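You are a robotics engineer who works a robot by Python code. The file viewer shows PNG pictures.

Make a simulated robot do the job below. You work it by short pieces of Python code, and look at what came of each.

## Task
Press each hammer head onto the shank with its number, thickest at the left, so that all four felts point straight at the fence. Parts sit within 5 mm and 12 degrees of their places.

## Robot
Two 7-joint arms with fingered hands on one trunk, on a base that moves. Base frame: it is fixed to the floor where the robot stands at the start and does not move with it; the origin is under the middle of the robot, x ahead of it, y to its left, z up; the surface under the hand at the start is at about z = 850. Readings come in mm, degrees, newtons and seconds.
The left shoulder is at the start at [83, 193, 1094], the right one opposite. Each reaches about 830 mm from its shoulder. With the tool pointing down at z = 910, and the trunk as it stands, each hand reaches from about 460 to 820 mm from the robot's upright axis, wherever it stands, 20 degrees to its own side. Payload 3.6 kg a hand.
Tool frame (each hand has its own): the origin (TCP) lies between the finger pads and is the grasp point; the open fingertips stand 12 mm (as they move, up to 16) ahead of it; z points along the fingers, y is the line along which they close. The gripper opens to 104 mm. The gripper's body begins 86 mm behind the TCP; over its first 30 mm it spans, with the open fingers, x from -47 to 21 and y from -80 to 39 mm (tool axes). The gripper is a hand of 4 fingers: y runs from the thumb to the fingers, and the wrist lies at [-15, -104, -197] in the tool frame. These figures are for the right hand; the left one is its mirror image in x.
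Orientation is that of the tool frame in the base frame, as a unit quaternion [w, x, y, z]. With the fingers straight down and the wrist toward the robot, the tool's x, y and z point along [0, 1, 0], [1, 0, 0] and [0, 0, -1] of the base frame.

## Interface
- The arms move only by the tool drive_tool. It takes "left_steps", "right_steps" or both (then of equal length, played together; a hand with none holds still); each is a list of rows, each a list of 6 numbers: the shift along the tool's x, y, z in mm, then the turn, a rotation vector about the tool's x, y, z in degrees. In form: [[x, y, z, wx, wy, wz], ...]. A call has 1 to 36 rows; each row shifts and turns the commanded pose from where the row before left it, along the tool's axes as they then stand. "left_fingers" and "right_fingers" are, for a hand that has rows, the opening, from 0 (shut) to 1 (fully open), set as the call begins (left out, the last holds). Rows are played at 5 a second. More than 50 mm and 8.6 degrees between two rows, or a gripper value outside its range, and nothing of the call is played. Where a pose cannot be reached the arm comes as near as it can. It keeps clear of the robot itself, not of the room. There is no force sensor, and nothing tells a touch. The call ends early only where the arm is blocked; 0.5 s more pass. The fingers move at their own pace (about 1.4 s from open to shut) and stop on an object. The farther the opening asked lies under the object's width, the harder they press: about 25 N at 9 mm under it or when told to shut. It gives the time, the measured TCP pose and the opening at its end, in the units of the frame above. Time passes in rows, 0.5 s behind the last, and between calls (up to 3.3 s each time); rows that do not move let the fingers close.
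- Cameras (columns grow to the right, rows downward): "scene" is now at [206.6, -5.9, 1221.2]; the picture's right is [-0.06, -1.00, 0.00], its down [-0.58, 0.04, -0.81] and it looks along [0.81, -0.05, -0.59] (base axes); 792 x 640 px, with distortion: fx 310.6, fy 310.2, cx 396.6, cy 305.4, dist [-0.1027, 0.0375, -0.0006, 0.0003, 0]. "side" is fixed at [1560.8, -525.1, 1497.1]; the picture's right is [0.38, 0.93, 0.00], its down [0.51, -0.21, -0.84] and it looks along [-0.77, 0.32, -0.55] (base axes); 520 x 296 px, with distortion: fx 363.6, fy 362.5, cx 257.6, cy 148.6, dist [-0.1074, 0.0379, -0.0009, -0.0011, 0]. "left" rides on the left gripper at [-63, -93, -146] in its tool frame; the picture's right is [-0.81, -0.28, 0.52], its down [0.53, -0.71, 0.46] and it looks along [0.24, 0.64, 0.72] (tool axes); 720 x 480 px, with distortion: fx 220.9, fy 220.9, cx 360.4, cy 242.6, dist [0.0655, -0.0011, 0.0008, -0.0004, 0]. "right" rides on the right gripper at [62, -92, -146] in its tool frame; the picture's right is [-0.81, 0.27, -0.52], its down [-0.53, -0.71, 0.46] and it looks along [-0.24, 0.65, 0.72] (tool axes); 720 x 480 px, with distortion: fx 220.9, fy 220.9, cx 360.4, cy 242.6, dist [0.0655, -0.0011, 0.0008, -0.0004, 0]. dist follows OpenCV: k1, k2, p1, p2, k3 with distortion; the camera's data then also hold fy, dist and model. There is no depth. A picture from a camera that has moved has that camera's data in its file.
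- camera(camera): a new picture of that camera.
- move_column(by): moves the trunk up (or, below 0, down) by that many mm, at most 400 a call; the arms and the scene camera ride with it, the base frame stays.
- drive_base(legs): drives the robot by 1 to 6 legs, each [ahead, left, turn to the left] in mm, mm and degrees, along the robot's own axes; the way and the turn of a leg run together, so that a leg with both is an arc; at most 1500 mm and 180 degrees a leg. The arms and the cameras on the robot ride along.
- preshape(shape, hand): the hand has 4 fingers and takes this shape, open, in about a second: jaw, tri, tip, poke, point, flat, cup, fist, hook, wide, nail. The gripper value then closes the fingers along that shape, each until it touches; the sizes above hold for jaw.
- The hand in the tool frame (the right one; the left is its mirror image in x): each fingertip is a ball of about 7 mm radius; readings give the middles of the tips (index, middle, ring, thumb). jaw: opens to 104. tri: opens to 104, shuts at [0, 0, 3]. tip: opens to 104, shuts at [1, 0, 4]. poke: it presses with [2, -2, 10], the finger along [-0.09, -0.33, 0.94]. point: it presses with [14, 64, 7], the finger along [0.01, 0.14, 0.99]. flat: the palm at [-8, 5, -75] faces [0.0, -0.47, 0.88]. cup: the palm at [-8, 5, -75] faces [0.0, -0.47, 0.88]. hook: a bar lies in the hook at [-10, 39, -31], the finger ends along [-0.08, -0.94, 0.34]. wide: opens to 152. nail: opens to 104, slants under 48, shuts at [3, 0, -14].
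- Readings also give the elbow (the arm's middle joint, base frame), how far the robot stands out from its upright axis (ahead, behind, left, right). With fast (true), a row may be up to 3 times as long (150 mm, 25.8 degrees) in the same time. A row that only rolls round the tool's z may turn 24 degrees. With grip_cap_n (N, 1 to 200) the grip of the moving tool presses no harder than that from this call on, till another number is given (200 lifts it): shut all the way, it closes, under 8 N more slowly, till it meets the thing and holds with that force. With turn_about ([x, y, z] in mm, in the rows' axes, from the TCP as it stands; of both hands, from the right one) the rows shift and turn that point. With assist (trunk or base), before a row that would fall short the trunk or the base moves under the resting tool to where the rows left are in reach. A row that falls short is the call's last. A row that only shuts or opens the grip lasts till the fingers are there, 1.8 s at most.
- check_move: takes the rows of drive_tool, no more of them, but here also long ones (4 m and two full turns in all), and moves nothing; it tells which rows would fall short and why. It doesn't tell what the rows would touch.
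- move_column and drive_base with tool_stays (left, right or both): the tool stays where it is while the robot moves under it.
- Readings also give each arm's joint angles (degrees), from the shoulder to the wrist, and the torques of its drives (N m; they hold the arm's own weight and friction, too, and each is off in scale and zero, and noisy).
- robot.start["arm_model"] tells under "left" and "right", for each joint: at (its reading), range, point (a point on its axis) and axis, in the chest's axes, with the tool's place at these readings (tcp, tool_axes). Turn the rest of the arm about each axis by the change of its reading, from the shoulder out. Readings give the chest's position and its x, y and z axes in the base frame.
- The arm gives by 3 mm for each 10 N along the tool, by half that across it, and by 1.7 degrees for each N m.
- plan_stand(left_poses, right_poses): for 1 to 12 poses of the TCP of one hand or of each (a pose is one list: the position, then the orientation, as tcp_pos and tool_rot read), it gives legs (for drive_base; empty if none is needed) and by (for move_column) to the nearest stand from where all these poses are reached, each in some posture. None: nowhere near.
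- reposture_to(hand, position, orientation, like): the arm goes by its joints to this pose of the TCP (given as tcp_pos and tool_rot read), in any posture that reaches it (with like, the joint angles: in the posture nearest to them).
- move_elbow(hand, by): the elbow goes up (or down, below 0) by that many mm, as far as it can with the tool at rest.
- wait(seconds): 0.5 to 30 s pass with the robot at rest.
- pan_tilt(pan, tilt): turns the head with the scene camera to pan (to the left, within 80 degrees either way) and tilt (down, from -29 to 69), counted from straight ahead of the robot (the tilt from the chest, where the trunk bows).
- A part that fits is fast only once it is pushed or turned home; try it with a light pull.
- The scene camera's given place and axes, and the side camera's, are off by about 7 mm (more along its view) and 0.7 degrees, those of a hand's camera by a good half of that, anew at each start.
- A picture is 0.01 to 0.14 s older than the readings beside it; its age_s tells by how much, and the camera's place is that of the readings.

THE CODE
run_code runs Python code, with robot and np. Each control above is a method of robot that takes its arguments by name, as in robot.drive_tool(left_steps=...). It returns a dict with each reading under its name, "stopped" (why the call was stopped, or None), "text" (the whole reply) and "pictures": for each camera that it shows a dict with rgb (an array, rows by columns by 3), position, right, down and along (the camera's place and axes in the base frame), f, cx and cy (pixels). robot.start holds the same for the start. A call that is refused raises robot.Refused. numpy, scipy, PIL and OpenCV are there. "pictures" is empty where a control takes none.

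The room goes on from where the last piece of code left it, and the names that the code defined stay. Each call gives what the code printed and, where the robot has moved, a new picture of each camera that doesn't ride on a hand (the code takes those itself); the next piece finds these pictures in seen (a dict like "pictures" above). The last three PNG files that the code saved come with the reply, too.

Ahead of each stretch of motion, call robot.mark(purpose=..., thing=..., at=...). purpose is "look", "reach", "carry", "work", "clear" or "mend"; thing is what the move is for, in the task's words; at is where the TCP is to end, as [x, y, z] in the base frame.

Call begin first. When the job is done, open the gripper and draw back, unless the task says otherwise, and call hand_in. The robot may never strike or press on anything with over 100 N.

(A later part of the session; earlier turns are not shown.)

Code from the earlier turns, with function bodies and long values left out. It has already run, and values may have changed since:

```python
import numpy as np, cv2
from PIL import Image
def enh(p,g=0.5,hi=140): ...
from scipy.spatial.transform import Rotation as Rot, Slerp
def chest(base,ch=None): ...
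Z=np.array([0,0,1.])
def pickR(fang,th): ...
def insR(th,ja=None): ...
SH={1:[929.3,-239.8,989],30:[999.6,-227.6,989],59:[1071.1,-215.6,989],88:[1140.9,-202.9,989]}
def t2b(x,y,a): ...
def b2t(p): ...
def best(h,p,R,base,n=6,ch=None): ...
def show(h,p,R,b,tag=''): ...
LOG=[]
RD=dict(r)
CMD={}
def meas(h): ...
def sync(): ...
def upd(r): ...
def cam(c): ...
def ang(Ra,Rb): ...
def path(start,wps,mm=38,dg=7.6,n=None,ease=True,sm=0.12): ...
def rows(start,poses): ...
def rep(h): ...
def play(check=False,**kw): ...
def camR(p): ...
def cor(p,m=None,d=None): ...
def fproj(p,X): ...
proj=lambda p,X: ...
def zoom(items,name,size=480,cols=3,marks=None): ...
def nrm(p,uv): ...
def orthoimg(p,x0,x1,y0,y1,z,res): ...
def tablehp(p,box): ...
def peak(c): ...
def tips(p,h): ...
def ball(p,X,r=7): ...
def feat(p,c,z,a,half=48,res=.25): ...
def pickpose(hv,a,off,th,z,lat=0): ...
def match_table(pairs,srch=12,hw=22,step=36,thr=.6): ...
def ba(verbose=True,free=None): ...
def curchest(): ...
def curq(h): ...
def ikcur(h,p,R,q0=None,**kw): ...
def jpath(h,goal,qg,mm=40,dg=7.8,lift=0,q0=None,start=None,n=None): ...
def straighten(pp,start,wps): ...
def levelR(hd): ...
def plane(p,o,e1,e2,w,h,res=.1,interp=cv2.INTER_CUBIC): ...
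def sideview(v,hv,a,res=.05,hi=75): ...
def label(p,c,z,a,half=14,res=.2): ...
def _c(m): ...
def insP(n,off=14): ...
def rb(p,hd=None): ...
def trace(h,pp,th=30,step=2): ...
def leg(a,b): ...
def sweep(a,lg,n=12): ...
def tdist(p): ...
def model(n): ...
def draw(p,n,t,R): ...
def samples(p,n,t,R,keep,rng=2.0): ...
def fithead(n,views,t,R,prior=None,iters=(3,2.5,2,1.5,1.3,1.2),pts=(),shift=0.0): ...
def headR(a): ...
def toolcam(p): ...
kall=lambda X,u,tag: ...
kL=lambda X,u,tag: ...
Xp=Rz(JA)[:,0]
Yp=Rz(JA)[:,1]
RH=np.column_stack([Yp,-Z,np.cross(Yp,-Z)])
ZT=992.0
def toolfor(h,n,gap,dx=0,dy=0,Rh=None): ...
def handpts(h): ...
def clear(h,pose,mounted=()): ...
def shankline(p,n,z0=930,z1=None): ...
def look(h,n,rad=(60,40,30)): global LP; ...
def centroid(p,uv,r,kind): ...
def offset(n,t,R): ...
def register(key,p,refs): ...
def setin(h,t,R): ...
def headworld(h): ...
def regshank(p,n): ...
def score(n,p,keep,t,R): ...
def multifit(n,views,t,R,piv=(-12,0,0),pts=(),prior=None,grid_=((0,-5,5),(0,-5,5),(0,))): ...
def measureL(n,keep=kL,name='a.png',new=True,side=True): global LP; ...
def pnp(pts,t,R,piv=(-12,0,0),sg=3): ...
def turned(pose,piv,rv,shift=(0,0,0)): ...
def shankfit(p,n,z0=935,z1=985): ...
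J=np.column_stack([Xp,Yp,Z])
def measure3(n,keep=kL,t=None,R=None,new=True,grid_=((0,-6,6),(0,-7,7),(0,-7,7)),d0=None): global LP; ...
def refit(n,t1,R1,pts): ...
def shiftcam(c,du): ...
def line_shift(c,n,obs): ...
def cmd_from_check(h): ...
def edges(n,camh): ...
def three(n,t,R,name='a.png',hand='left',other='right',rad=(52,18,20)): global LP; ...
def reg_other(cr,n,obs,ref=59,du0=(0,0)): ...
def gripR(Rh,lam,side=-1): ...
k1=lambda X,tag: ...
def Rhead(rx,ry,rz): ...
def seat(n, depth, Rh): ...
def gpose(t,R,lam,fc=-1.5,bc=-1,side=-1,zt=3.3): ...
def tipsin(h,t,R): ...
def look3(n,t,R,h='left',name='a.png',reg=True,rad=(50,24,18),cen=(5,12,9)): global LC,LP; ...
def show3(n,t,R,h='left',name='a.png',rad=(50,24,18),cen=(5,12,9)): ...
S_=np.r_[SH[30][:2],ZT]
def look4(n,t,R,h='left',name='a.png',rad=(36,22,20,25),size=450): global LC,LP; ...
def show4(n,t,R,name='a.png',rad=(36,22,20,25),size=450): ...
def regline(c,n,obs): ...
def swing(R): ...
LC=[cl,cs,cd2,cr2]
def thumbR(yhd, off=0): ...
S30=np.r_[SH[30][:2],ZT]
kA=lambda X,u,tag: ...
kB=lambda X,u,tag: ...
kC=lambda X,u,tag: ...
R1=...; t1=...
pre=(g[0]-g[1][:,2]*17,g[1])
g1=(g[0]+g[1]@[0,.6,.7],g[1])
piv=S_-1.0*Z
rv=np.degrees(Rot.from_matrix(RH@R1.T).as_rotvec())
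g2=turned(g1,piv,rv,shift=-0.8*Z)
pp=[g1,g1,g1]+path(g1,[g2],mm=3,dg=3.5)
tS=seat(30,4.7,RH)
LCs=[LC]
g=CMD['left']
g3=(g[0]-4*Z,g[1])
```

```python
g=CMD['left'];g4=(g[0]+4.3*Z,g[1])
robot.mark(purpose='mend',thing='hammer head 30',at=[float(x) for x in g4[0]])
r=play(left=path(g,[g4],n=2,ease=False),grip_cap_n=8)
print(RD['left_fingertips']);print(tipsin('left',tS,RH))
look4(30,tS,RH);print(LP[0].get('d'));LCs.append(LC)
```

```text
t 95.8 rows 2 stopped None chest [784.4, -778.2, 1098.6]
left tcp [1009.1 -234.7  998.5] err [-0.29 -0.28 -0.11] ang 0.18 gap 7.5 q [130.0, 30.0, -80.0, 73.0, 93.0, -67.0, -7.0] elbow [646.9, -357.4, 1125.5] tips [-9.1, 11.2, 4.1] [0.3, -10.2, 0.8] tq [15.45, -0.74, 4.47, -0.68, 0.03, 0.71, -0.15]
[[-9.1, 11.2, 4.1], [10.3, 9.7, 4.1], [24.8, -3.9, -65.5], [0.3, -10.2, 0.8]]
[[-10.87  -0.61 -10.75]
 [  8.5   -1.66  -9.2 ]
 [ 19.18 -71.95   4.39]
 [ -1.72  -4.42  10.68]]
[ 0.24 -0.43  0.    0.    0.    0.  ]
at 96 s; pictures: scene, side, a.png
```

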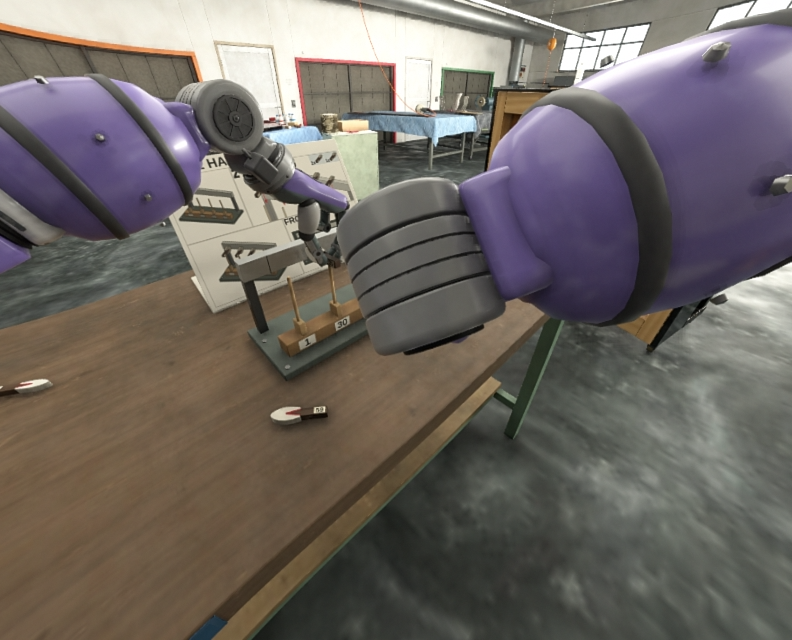

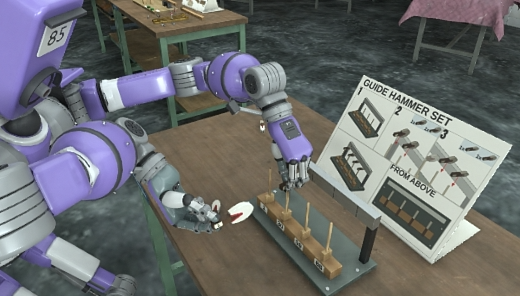

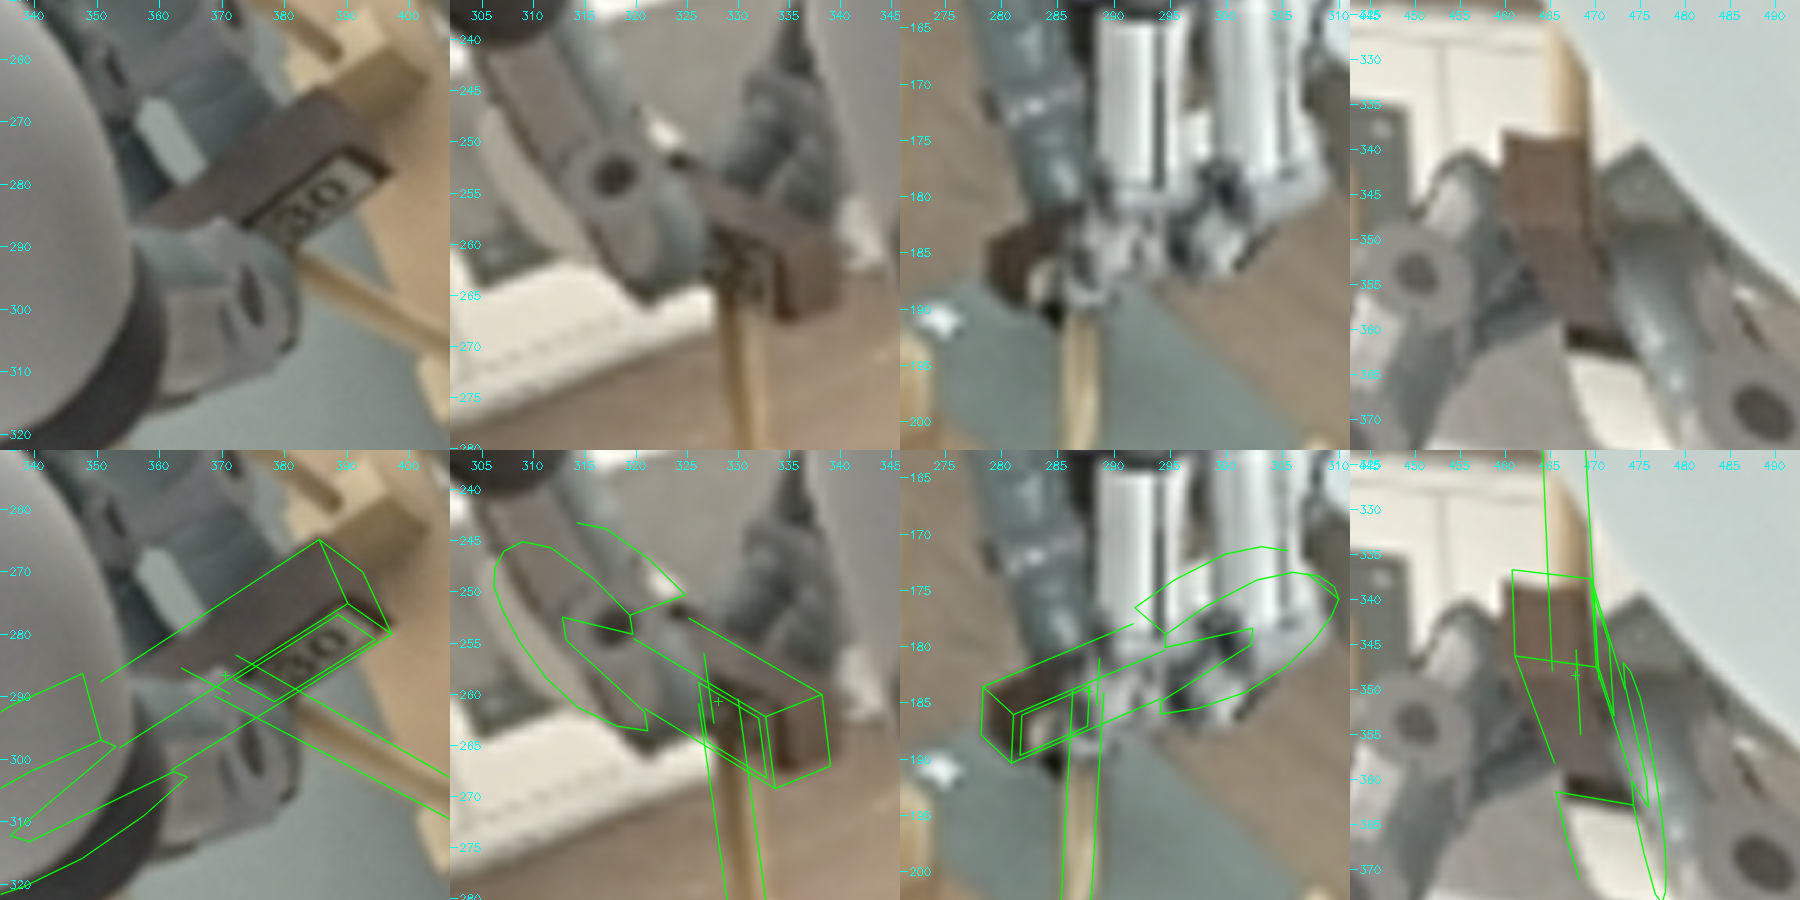

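```python
pL,RL=meas('left')
ims=[]
for c,xo in((LC[1],-8),(LC[2],-8),(LC[3],-8),(LC[0],-8)):
    im=plane(enh(c,.75,220),pL+RL@[xo,-20,-55],RL[:,1],-RL[:,2],160,170,.25)
    im=np.clip(im,0,255).astype(np.uint8).copy()
    for y in range(-100,61,10):
        for z in range(-140,31,10):
            cv2.circle(im,(int((y+100)/.25),int((z+140)/.25)),3 if (y==0 or z==0) else 1,(0,255,255),-1)
    ims.append(im);print(c['name'],(RL.T@(c['position']-pL)).round())
Image.fromarray(np.vstack([np.hstack(ims[:2]),np.hstack(ims[2:])])).save('a.png')
```

```text
scene [-373. -222. -238.]
side [-360.  484. -515.]
right [-325.  -37. -146.]
left [ -58.  -90. -147.]
at 96 s; pictures: a.png
```

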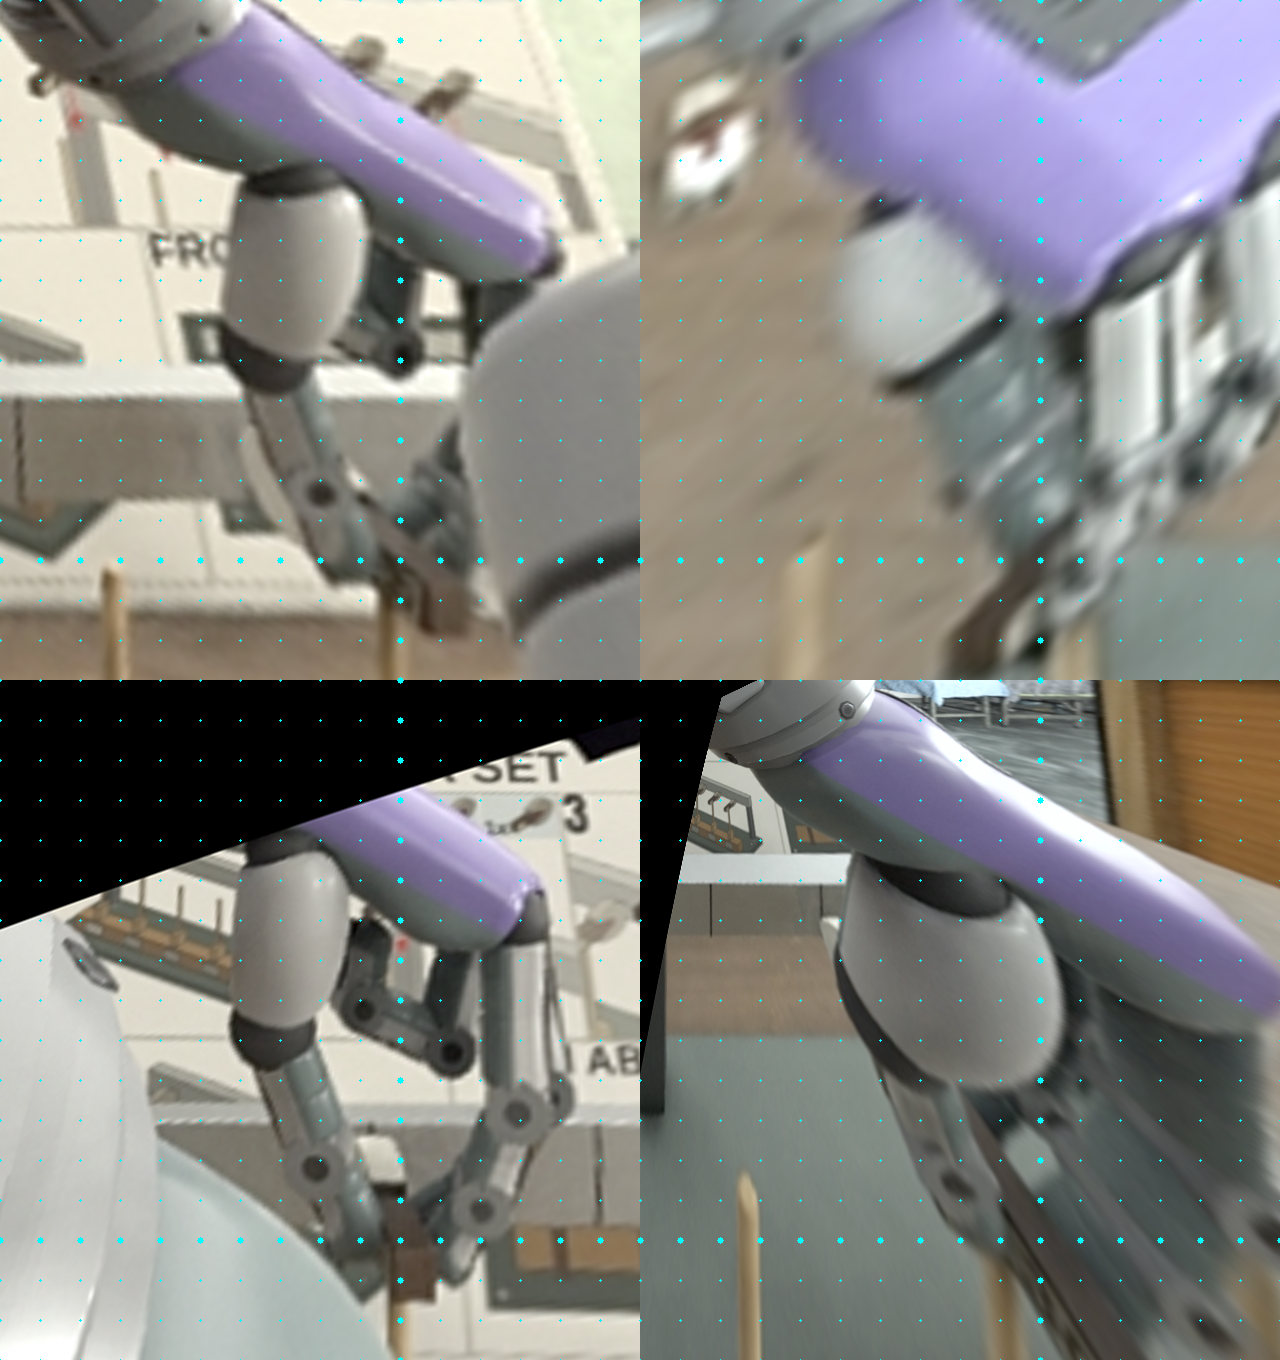

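```python
g=CMD['left'];g5=turned(g,S_,-3.5*Z)
robot.mark(purpose='work',thing='hammer head 30',at=[float(x) for x in g5[0]])
r=play(left=path(g,[g5],n=2,ease=False))
TT=np.array([0,-17.2,2.8])
RT=thumbR(0,24)
def thpose(pt,R=None,tt=None):
    R=RT if R is None else R;tt=TT if tt is None else tt
    return np.array(pt)-R@tt,R
hv=thpose(S30+Z*(12-4.3+7+5),RT)
mid=(g5[0]+13*Z+2*Xp,turned(g5,g5[0],3*Yp)[1])
pp=[g5]+path(g5,[mid,hv],mm=7,dg=4)
for p,R in pp: print(((np.array([[-9.3,17,4],[8.5,17,4.9],TT])@R.T+p-tS)@RH).round(0).tolist())
play(left=pp,check=True);trace('left',pp,step=4)
robot.mark(purpose='reach',thing='hammer head 30',at=[float(x) for x in hv[0]])
r=play(left=pp,left_fingers=.2,grip_cap_n=200)
print(RD['left_fingertips']);print(tipsin('left',tS,RH))
look4(30,tS,RH);print(LP[0].get('d'));LCs.append(LC)
```

```text
t 96.7 rows 2 stopped None chest [784.4, -778.2, 1098.6]
left tcp [1009.1 -234.8  998.7] err [-0.32 -0.39  0.09] ang 0.28 gap 6.6 q [129.0, 30.0, -79.0, 72.0, 95.0, -68.0, -12.0] elbow [646.6, -360.5, 1117.7] tips [-9.1, 11.2, 4.1] [-0.1, -9.9, 2.5] tq [14.88, -1.25, 4.39, -0.53, 0.42, 0.56, -0.14]
[[-12.0, -1.0, -16.0], [6.0, -1.0, -17.0], [-1.0, -3.0, 17.0]]
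[[-12.0, -4.0, -17.0], [6.0, -4.0, -18.0], [-1.0, -6.0, 17.0]]
[[-12.0, -9.0, -18.0], [6.0, -9.0, -19.0], [-1.0, -12.0, 16.0]]
[[-12.0, -12.0, -20.0], [6.0, -12.0, -21.0], [-1.0, -16.0, 13.0]]
[[-12.0, -12.0, -25.0], [6.0, -11.0, -26.0], [-1.0, -17.0, 8.0]]
[[-12.0, -11.0, -31.0], [6.0, -10.0, -31.0], [-2.0, -18.0, 3.0]]
[[-12.0, -11.0, -33.0], [6.0, -10.0, -33.0], [-2.0, -18.0, -0.0]]
every row is in reach
left fingertips at the last pose, as now bent (base frame): [[1038.0, -239.0, 1006.0], [1033.0, -220.0, 1006.0], [1030.0, -205.0, 1077.0], [1016.0, -234.0, 1011.0]]
[1009. -234.  999.] tip [1017. -297.  958.] cam [ 927. -315. 1141.] wr [ 906. -243. 1196.] [124.  29. -69.  72.  88. -74. -12.] 0.0 [ 658. -357. 1099.]
[1019. -233. 1011.] tip [1024. -297.  973.] cam [ 955. -309. 1166.] wr [ 938. -235. 1220.] [127.  21. -68.  59.  87. -82. -14.] 0.0 [ 700. -366. 1118.]
[1027. -232. 1011.] tip [1032. -297.  974.] cam [ 977. -304. 1172.] wr [ 961. -229. 1224.] [129.  15. -69.  49.  87. -85. -15.] 0.0 [ 730. -376. 1129.]
t 99.4 rows 7 stopped None chest [784.1, -778.1, 1098.6]
left tcp [1026.1 -231.4 1012.7] err [-0.63  0.26  1.53] ang 0.09 gap 21.2 q [134.0, 16.0, -81.0, 50.0, 97.0, -80.0, -15.0] elbow [723.4, -379.5, 1149.7] tips [-9.5, 17.2, 4.3] [-0.6, -18.5, 2.8] tq [16.97, -1.44, 2.83, -0.35, 0.19, 0.63, -0.06]
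[[-9.5, 17.2, 4.3], [9.1, 17.2, 4.0], [25.6, -7.3, -55.5], [-0.6, -18.5, 2.8]]
[[-11.42 -11.91 -32.92]
 [  7.18 -12.22 -32.97]
 [ 23.63 -75.3  -20.18]
 [ -2.54 -20.16   1.85]]
[ 0.19 -0.84  0.    0.    0.    0.  ]
at 99 s; pictures: scene, side, a.png
```

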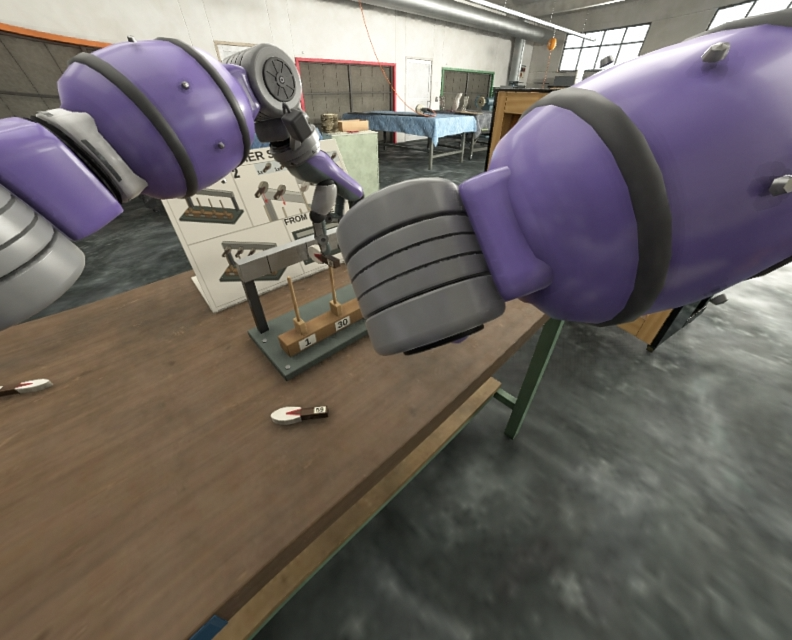

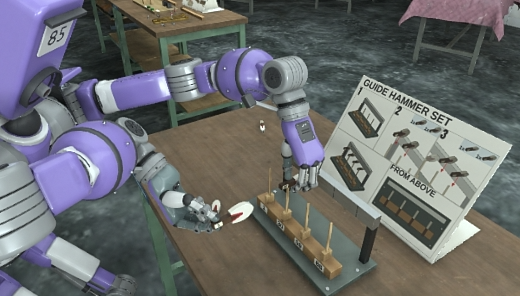

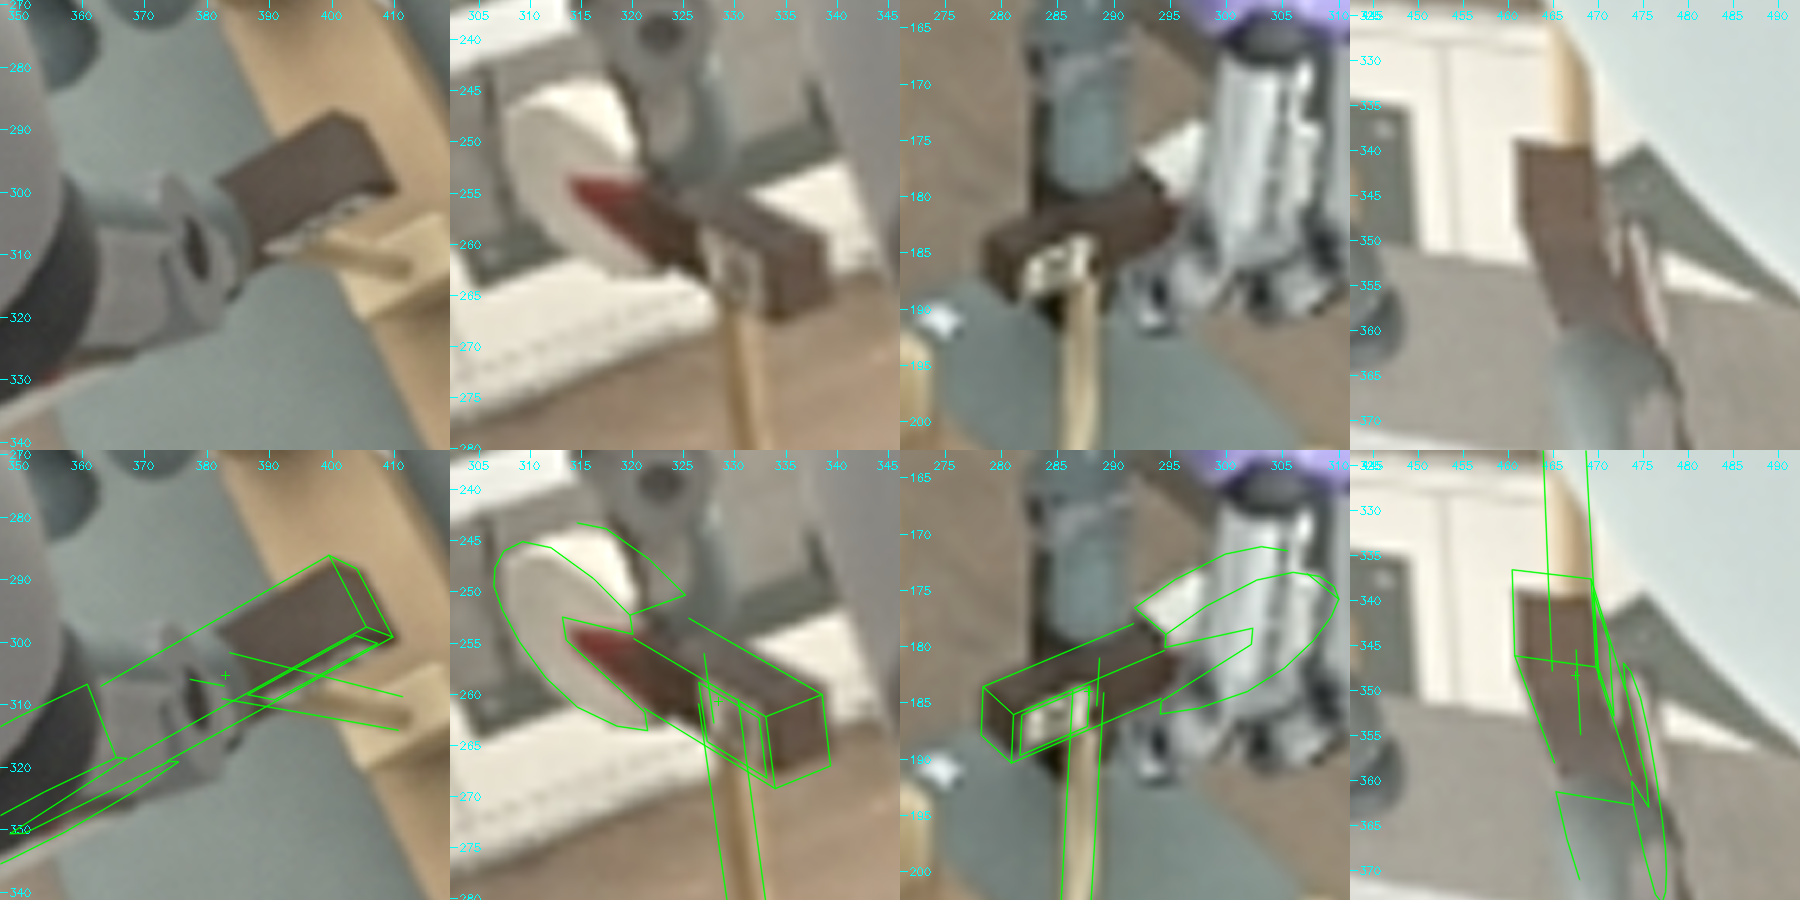

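```python
def thumbview(n,h='left',name='a.png',hz=18,rad=(30,13,10,16),r=7):
    S_=np.r_[SH[n][:2],ZT];T=tips(LP[0],h)[3];print('thumb by readings',((T-S_)@J).round(1))
    it=[]
    for c,rr in zip(LC,rad):
        it.append((enh(c,.7,210),proj(c,S_+Z*(hz-5))[0],rr,[fproj(c,np.array([S_-40*Z,S_+45*Z])),ball(c,S_+hz*Z,r)]))
    zoom(it,name,700,2)
LC[2]=regline(LC[2],30,[(287.2,196),(287.3,192)]);LC[3]=regline(LC[3],30,[(467.4,335),(467.5,338)])
thumbview(30)
```

```text
thumb by readings [-1.9 -0.2 21.5]
at 99 s; pictures: a.png
```

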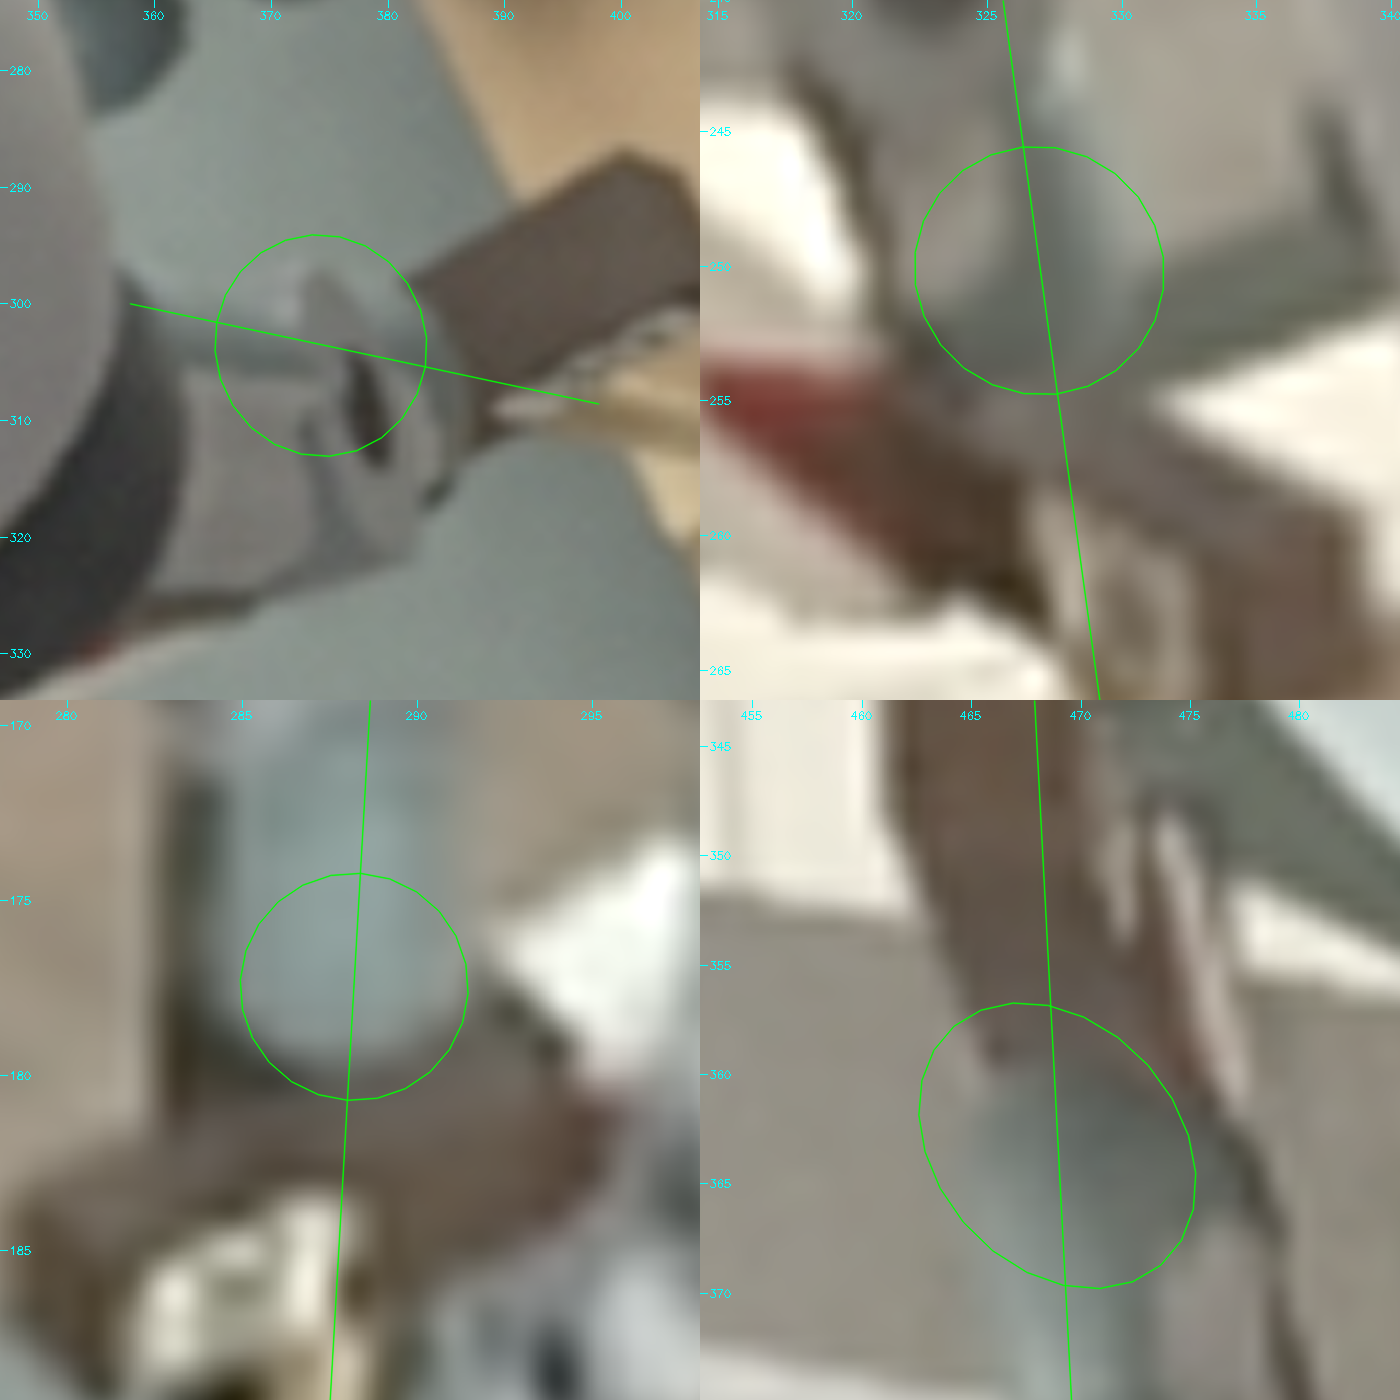

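```python
g=CMD['left'];a=(g[0]+2.0*Xp+.1*Yp-3.5*Z,g[1]);b=(a[0]-2.8*Z,g[1]);c=(b[0]-4*Z,g[1]);TOUCH30=b
robot.mark(purpose='work',thing='hammer head 30',at=[float(x) for x in c[0]])
r=play(left=[a,b]+path(b,[c],n=2,ease=False))
print(RD['left_fingertips']);print(tipsin('left',tS,RH))
look4(30,tS,RH);print(LP[0].get('d'));LCs.append(LC)
```

```text
t 100.6 rows 4 stopped None chest [783.8, -778.8, 1098.7]
left tcp [1026.9 -232.5 1004.9] err [-1.78 -1.31  4.03] ang 0.25 gap 23.3 q [133.0, 16.0, -81.0, 50.0, 96.0, -80.0, -15.0] elbow [724.7, -376.5, 1145.1] tips [-9.5, 17.2, 4.3] [-0.1, -19.9, 2.6] tq [12.57, -1.72, 1.06, -0.49, 0.08, 0.55, -0.16]
[[-9.5, 17.2, 4.3], [9.1, 17.2, 4.0], [25.6, -7.3, -55.5], [-0.1, -19.9, 2.6]]
[[-12.61  -4.04 -33.49]
 [  5.99  -4.41 -33.52]
 [ 22.22 -67.57 -20.87]
 [ -3.29 -12.87   2.6 ]]
no shank
[ 0.17 -0.9   0.    0.    0.    0.  ]
at 101 s; pictures: scene, side, a.png
```

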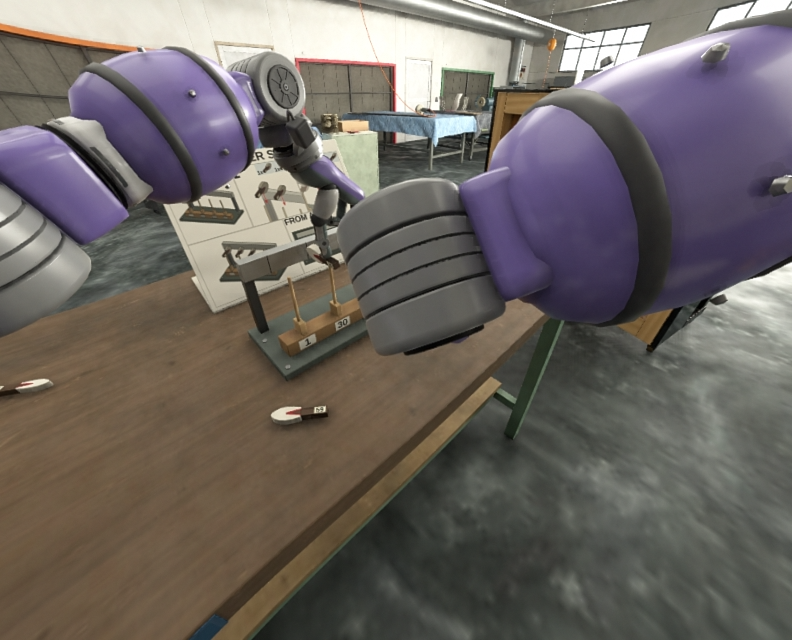

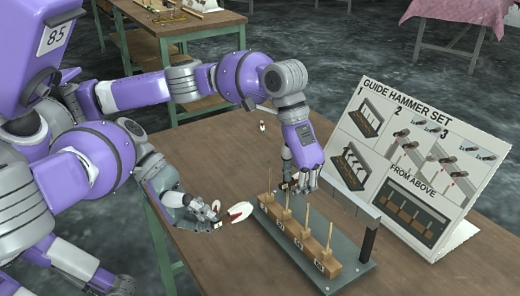

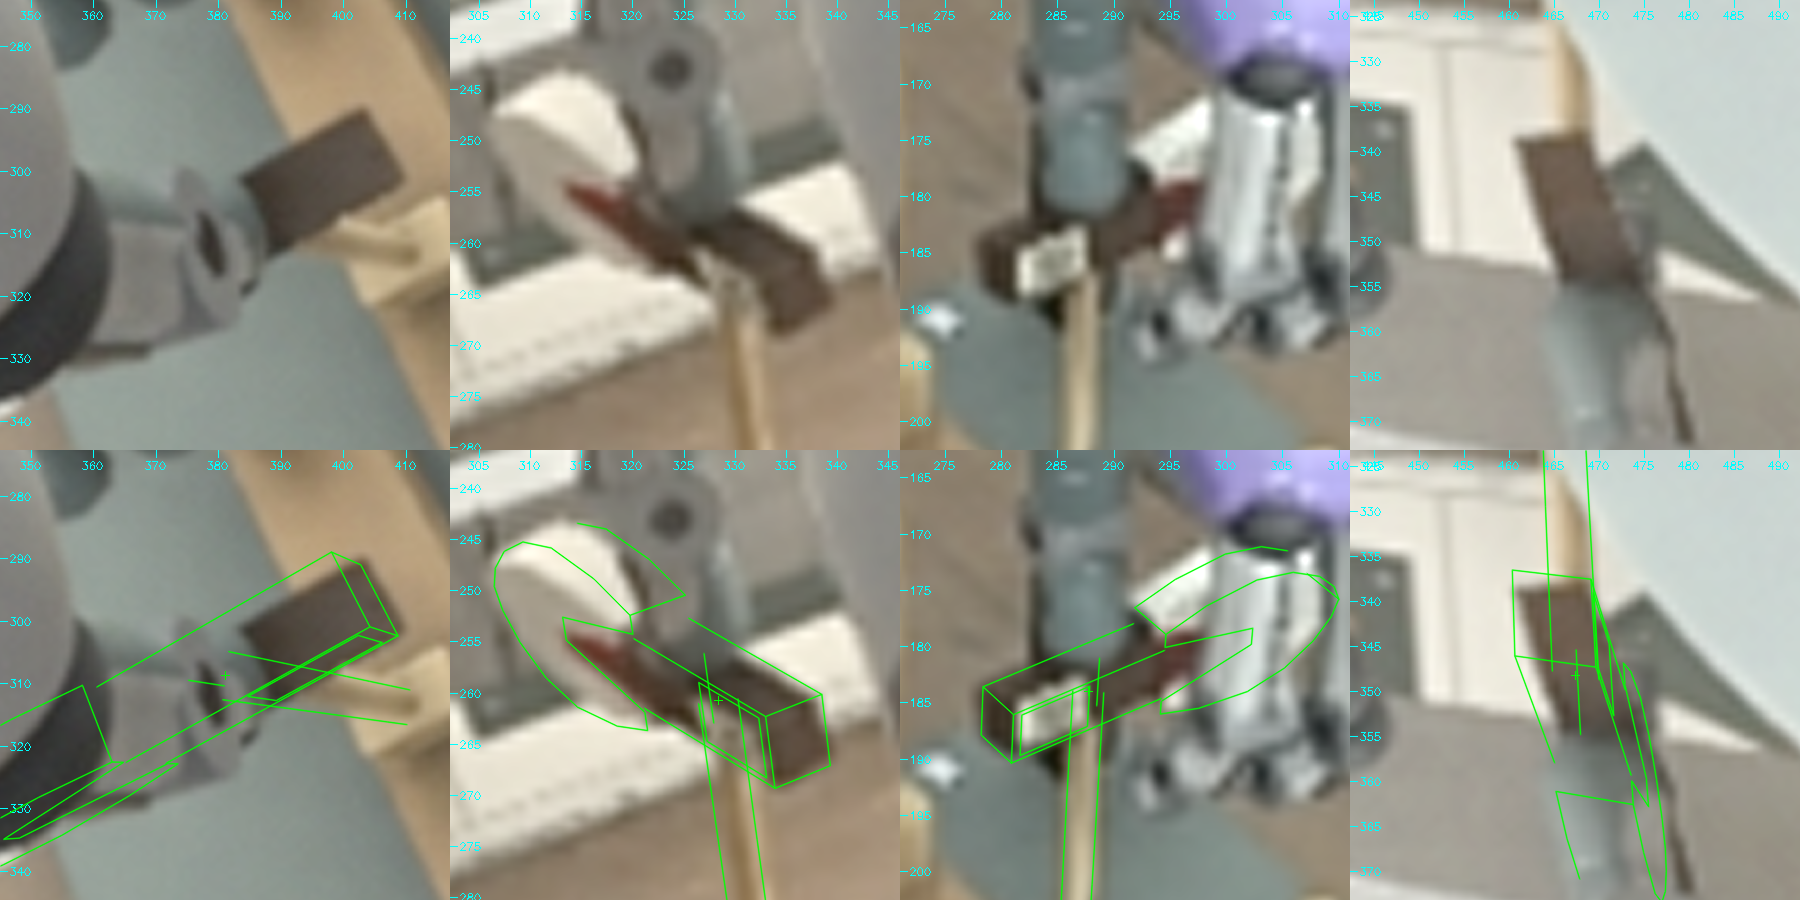

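```python
g=CMD['left'];a=(g[0]+3.0*Xp+.3*Yp-.3*Z,g[1])
r=play(left=path(g,[a],n=2,ease=False))
print(RD['left_fingertips']);print(tipsin('left',tS,RH))
look4(30,tS,RH);print(LP[0].get('d'));LCs.append(LC)
```

```text
t 101.5 rows 2 stopped None chest [783.3, -778.8, 1098.0]
left tcp [1030.4 -229.9 1005.8] err [-1.17  0.44  5.23] ang 0.40 gap 21.2 q [133.0, 15.0, -81.0, 48.0, 96.0, -80.0, -16.0] elbow [731.3, -381.8, 1144.9] tips [-9.5, 17.2, 4.3] [0.3, -22.9, 4.4] tq [12.04, -2.83, 1.09, -0.66, 0.1, 1.23, -0.18]
[[-9.5, 17.2, 4.3], [9.1, 17.2, 4.0], [25.6, -7.3, -55.5], [0.3, -22.9, 4.4]]
[[-10.68  -4.88 -37.4 ]
 [  7.92  -5.23 -37.4 ]
 [ 24.19 -68.43 -25.  ]
 [ -1.02 -12.68   1.97]]
no shank
None
at 101 s; pictures: scene, side, a.png
```

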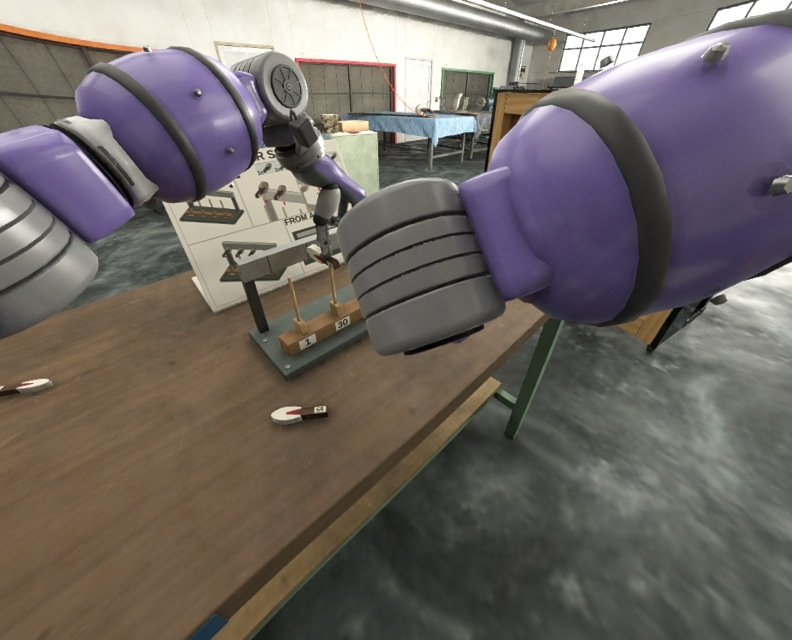

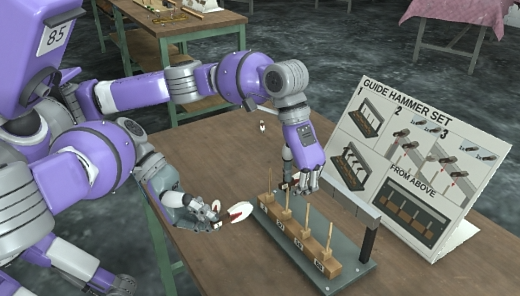

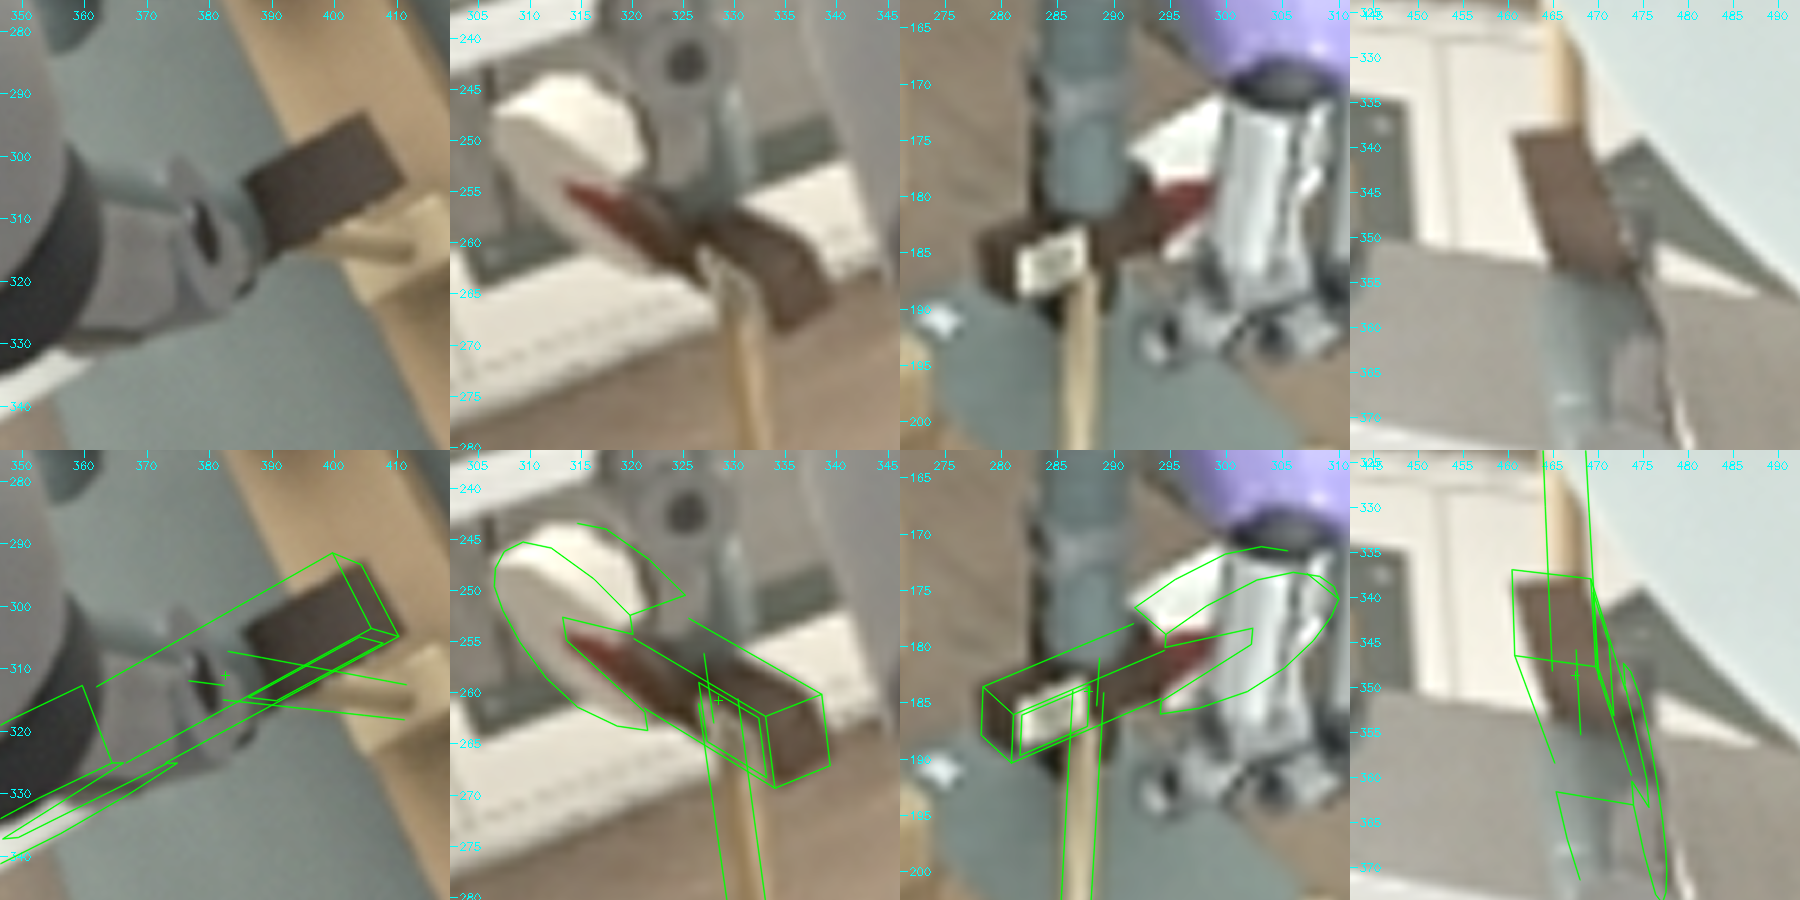

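```python
last=None
for i,p in enumerate(LOG):
    rd=p['rd']
    if rd['time']>44 and rd['time']!=last:
        last=rd['time'];f=rd['left_fingertips']
        print(i,rd['time'],[q['name'][:2] for q in LOG if q['rd']['time']==last][:5],((np.array(rd['left_tcp_pos'])-S30)@J).round(1),f[0],f[3],rd['left_joint torques'][:4])
ts=sorted(set(p['rd']['time'] for p in LOG if p['name']=='side' and p['rd']['time']>55))
it=[]
for t in ts:
    p=[q for q in LOG if q['name']=='side' and q['rd']['time']==t][-1];c=cor(p)
    it.append((enh(c,.8,230),(290,183),17,draw(c,30,tS,RH)))
print(ts);zoom(it,'a.png',300,6)
```

```text
36 45.9 ['sc', 'le', 'ri', 'si'] [-329.9   86.7   37.4] [-1.6, 7.2, 4.8] [-2.1, -13.7, 2.8] [8.52, 2.96, 4.75, -0.18]
40 49.4 ['le', 'sc', 'si'] [ -4.3 -16.5  17. ] [-2.5, 7.0, 3.9] [-2.1, -13.7, 2.8] [15.66, -2.38, 4.09, 0.76]
43 50.5 ['le', 'si'] [ -6.1 -16.7   5.3] [-0.2, 7.5, 4.7] [-3.3, -14.8, 3.1] [16.04, -2.2, 3.82, 0.79]
45 51.6 ['le', 'si'] [ -5.3 -14.7  -0.4] [-2.9, 5.7, 4.1] [-0.1, -14.4, 2.5] [14.38, -2.83, 3.2, 1.56]
47 52.6 ['le', 'si'] [ -6.2 -14.1   1.1] [-2.2, 5.1, 3.2] [-4.1, -14.7, 3.0] [15.32, -4.32, 3.08, 1.88]
49 53.5 ['le', 'si', 'ri', 'sc'] [ -7.4 -15.7   0.3] [-2.1, 2.2, 2.2] [-4.4, -11.6, 2.1] [12.72, -3.46, 1.9, 1.42]
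53 55.0 ['le', 'si', 'ri'] [ -6.9 -15.9   4.1] [-1.1, 3.4, 2.6] [-4.0, -9.8, 1.9] [11.99, -2.72, 1.79, 1.07]
56 56.4 ['le', 'si', 'ri'] [ -5.9 -16.4   4.1] [-1.1, 3.4, 2.6] [-4.2, -9.5, 2.4] [13.1, -2.82, 0.84, 0.61]
59 58.0 ['le', 'si', 'ri'] [ -6.4 -15.2   4.3] [-1.1, 3.4, 2.6] [-2.9, -8.8, 2.6] [11.46, -1.3, -0.85, 0.69]
62 58.8 ['le', 'si', 'ri'] [ -7.4 -14.3   4.9] [-1.1, 3.4, 2.6] [-2.9, -8.8, 2.6] [7.84, -2.9, -0.49, 0.18]
65 60.1 ['le', 'si', 'ri'] [ -8.  -14.7   4.7] [-1.1, 3.4, 2.6] [-3.2, -8.1, 1.9] [15.64, -1.06, 0.91, 0.21]
68 60.9 ['le', 'si', 'ri'] [ -8.9 -15.9   6.4] [-2.2, 4.0, 2.9] [-3.2, -8.1, 1.9] [18.37, -0.61, 2.64, -0.45]
71 61.6 ['le', 'si', 'ri'] [ -8.8 -15.7   6.9] [-2.2, 4.0, 2.9] [-3.0, -7.0, 1.8] [19.82, 0.49, 2.47, -0.05]
74 62.7 ['le', 'si', 'ri'] [ -8.6 -15.9   6.2] [-2.0, 3.2, 3.3] [-4.3, -8.8, 2.1] [13.87, -1.25, 1.16, -0.27]
77 63.8 ['le', 'si', 'ri'] [ -9.5 -17.3   2.6] [-0.6, 7.2, 2.9] [-3.8, -11.8, 1.5] [15.85, 0.33, 1.13, -0.24]
80 64.9 ['le', 'si', 'ri', 'sc', 'si'] [ -9.3 -15.4   6.5] [-1.1, 9.0, 3.0] [-1.9, -11.6, 2.4] [16.69, -0.55, 1.66, -0.47]
87 71.1 ['le', 'sc', 'si', 'le'] [  0.5 -21.4  46.2] [-9.5, 57.8, 3.6] [0.0, -57.9, 2.5] [16.31, 0.25, 2.15, -0.51]
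91 73.1 ['sc', 'si', 'le'] [ 0.7 -0.6  4.5] [-8.9, 18.2, 3.9] [-0.6, -21.0, 2.8] [17.53, 0.24, 2.12, 0.02]
94 75.0 ['le', 'sc', 'si'] [ 0.6 -0.3  4.4] [-9.7, 8.7, 5.0] [0.1, -9.5, 3.0] [17.92, -1.04, 2.46, 0.24]
97 76.7 ['le', 'sc', 'si'] [ 0.5 -0.8  4.2] [-9.7, 8.7, 5.0] [0.9, -10.0, 2.8] [15.15, -0.88, 0.01, 0.67]
100 77.9 ['le', 'sc', 'si', 'ri'] [-0.6 -0.3 -1. ] [-8.7, 4.3, 2.2] [0.0, -9.2, 3.0] [14.31, -2.28, 0.32, 0.93]
104 78.8 ['le', 'sc', 'si', 'ri'] [-0.7 -0.1 -1.2] [-7.8, 7.9, 3.2] [0.9, -9.7, 3.4] [15.5, -1.61, 0.06, 0.61]
108 80.8 ['le', 'sc', 'si', 'ri'] [-0.7 -2.2 -2.9] [-8.3, 6.4, 3.6] [0.7, -8.6, 3.5] [14.29, -0.32, -0.56, -0.19]
112 82.5 ['le', 'sc', 'si', 'ri'] [-1.2 -2.1 -4.2] [-9.3, 14.2, 4.0] [-0.5, -15.6, 3.1] [16.49, -0.05, -0.58, -0.39]
116 84.8 ['le', 'sc', 'si', 'ri'] [-2.2 -3.8 39.3] [-9.2, 23.6, 4.8] [0.0, -23.8, 2.3] [17.46, 0.83, 2.02, -0.69]
120 88.6 ['le', 'sc', 'si', 'ri'] [-0.  -3.9 37.7] [-9.2, 23.6, 4.8] [0.0, -23.8, 2.3] [14.76, -1.77, 4.86, -1.54]
124 90.7 ['le', 'sc', 'si', 'ri'] [-3.3  2.5  8. ] [-7.3, 20.0, 3.6] [0.7, -20.3, 3.3] [15.33, -0.46, 4.71, -0.03]
128 93.8 ['le', 'sc', 'si', 'ri'] [0.3 0.9 8.1] [-8.0, 9.9, 3.7] [-0.4, -8.2, 1.2] [13.65, -0.79, 3.85, -0.12]
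132 94.9 ['le', 'sc', 'si', 'ri'] [0.4 0.7 5.7] [-7.3, 12.0, 4.3] [-3.0, -8.5, 2.1] [12.41, -0.95, 2.38, -0.26]
136 95.8 ['le', 'sc', 'si', 'ri'] [-0.5  0.3  6.5] [-9.1, 11.2, 4.1] [0.3, -10.2, 0.8] [15.45, -0.74, 4.47, -0.68]
140 99.4 ['le', 'sc', 'si', 'ri'] [16.8  0.4 20.7] [-9.5, 17.2, 4.3] [-0.6, -18.5, 2.8] [16.97, -1.44, 2.83, -0.35]
144 100.6 ['le', 'sc', 'si', 'ri'] [17.4 -0.9 12.9] [-9.5, 17.2, 4.3] [-0.1, -19.9, 2.6] [12.57, -1.72, 1.06, -0.49]
148 101.5 ['le', 'sc', 'si', 'ri'] [21.3  1.  13.8] [-9.5, 17.2, 4.3] [0.3, -22.9, 4.4] [12.04, -2.83, 1.09, -0.66]
[56.4, 58.0, 58.8, 60.1, 60.9, 61.6, 62.7, 63.8, 64.9, 71.1, 73.1, 75.0, 76.7, 77.9, 78.8, 80.8, 82.5, 84.8, 88.6, 90.7, 93.8, 94.9, 95.8, 99.4, 100.6, 101.5]
at 101 s; pictures: a.png
```

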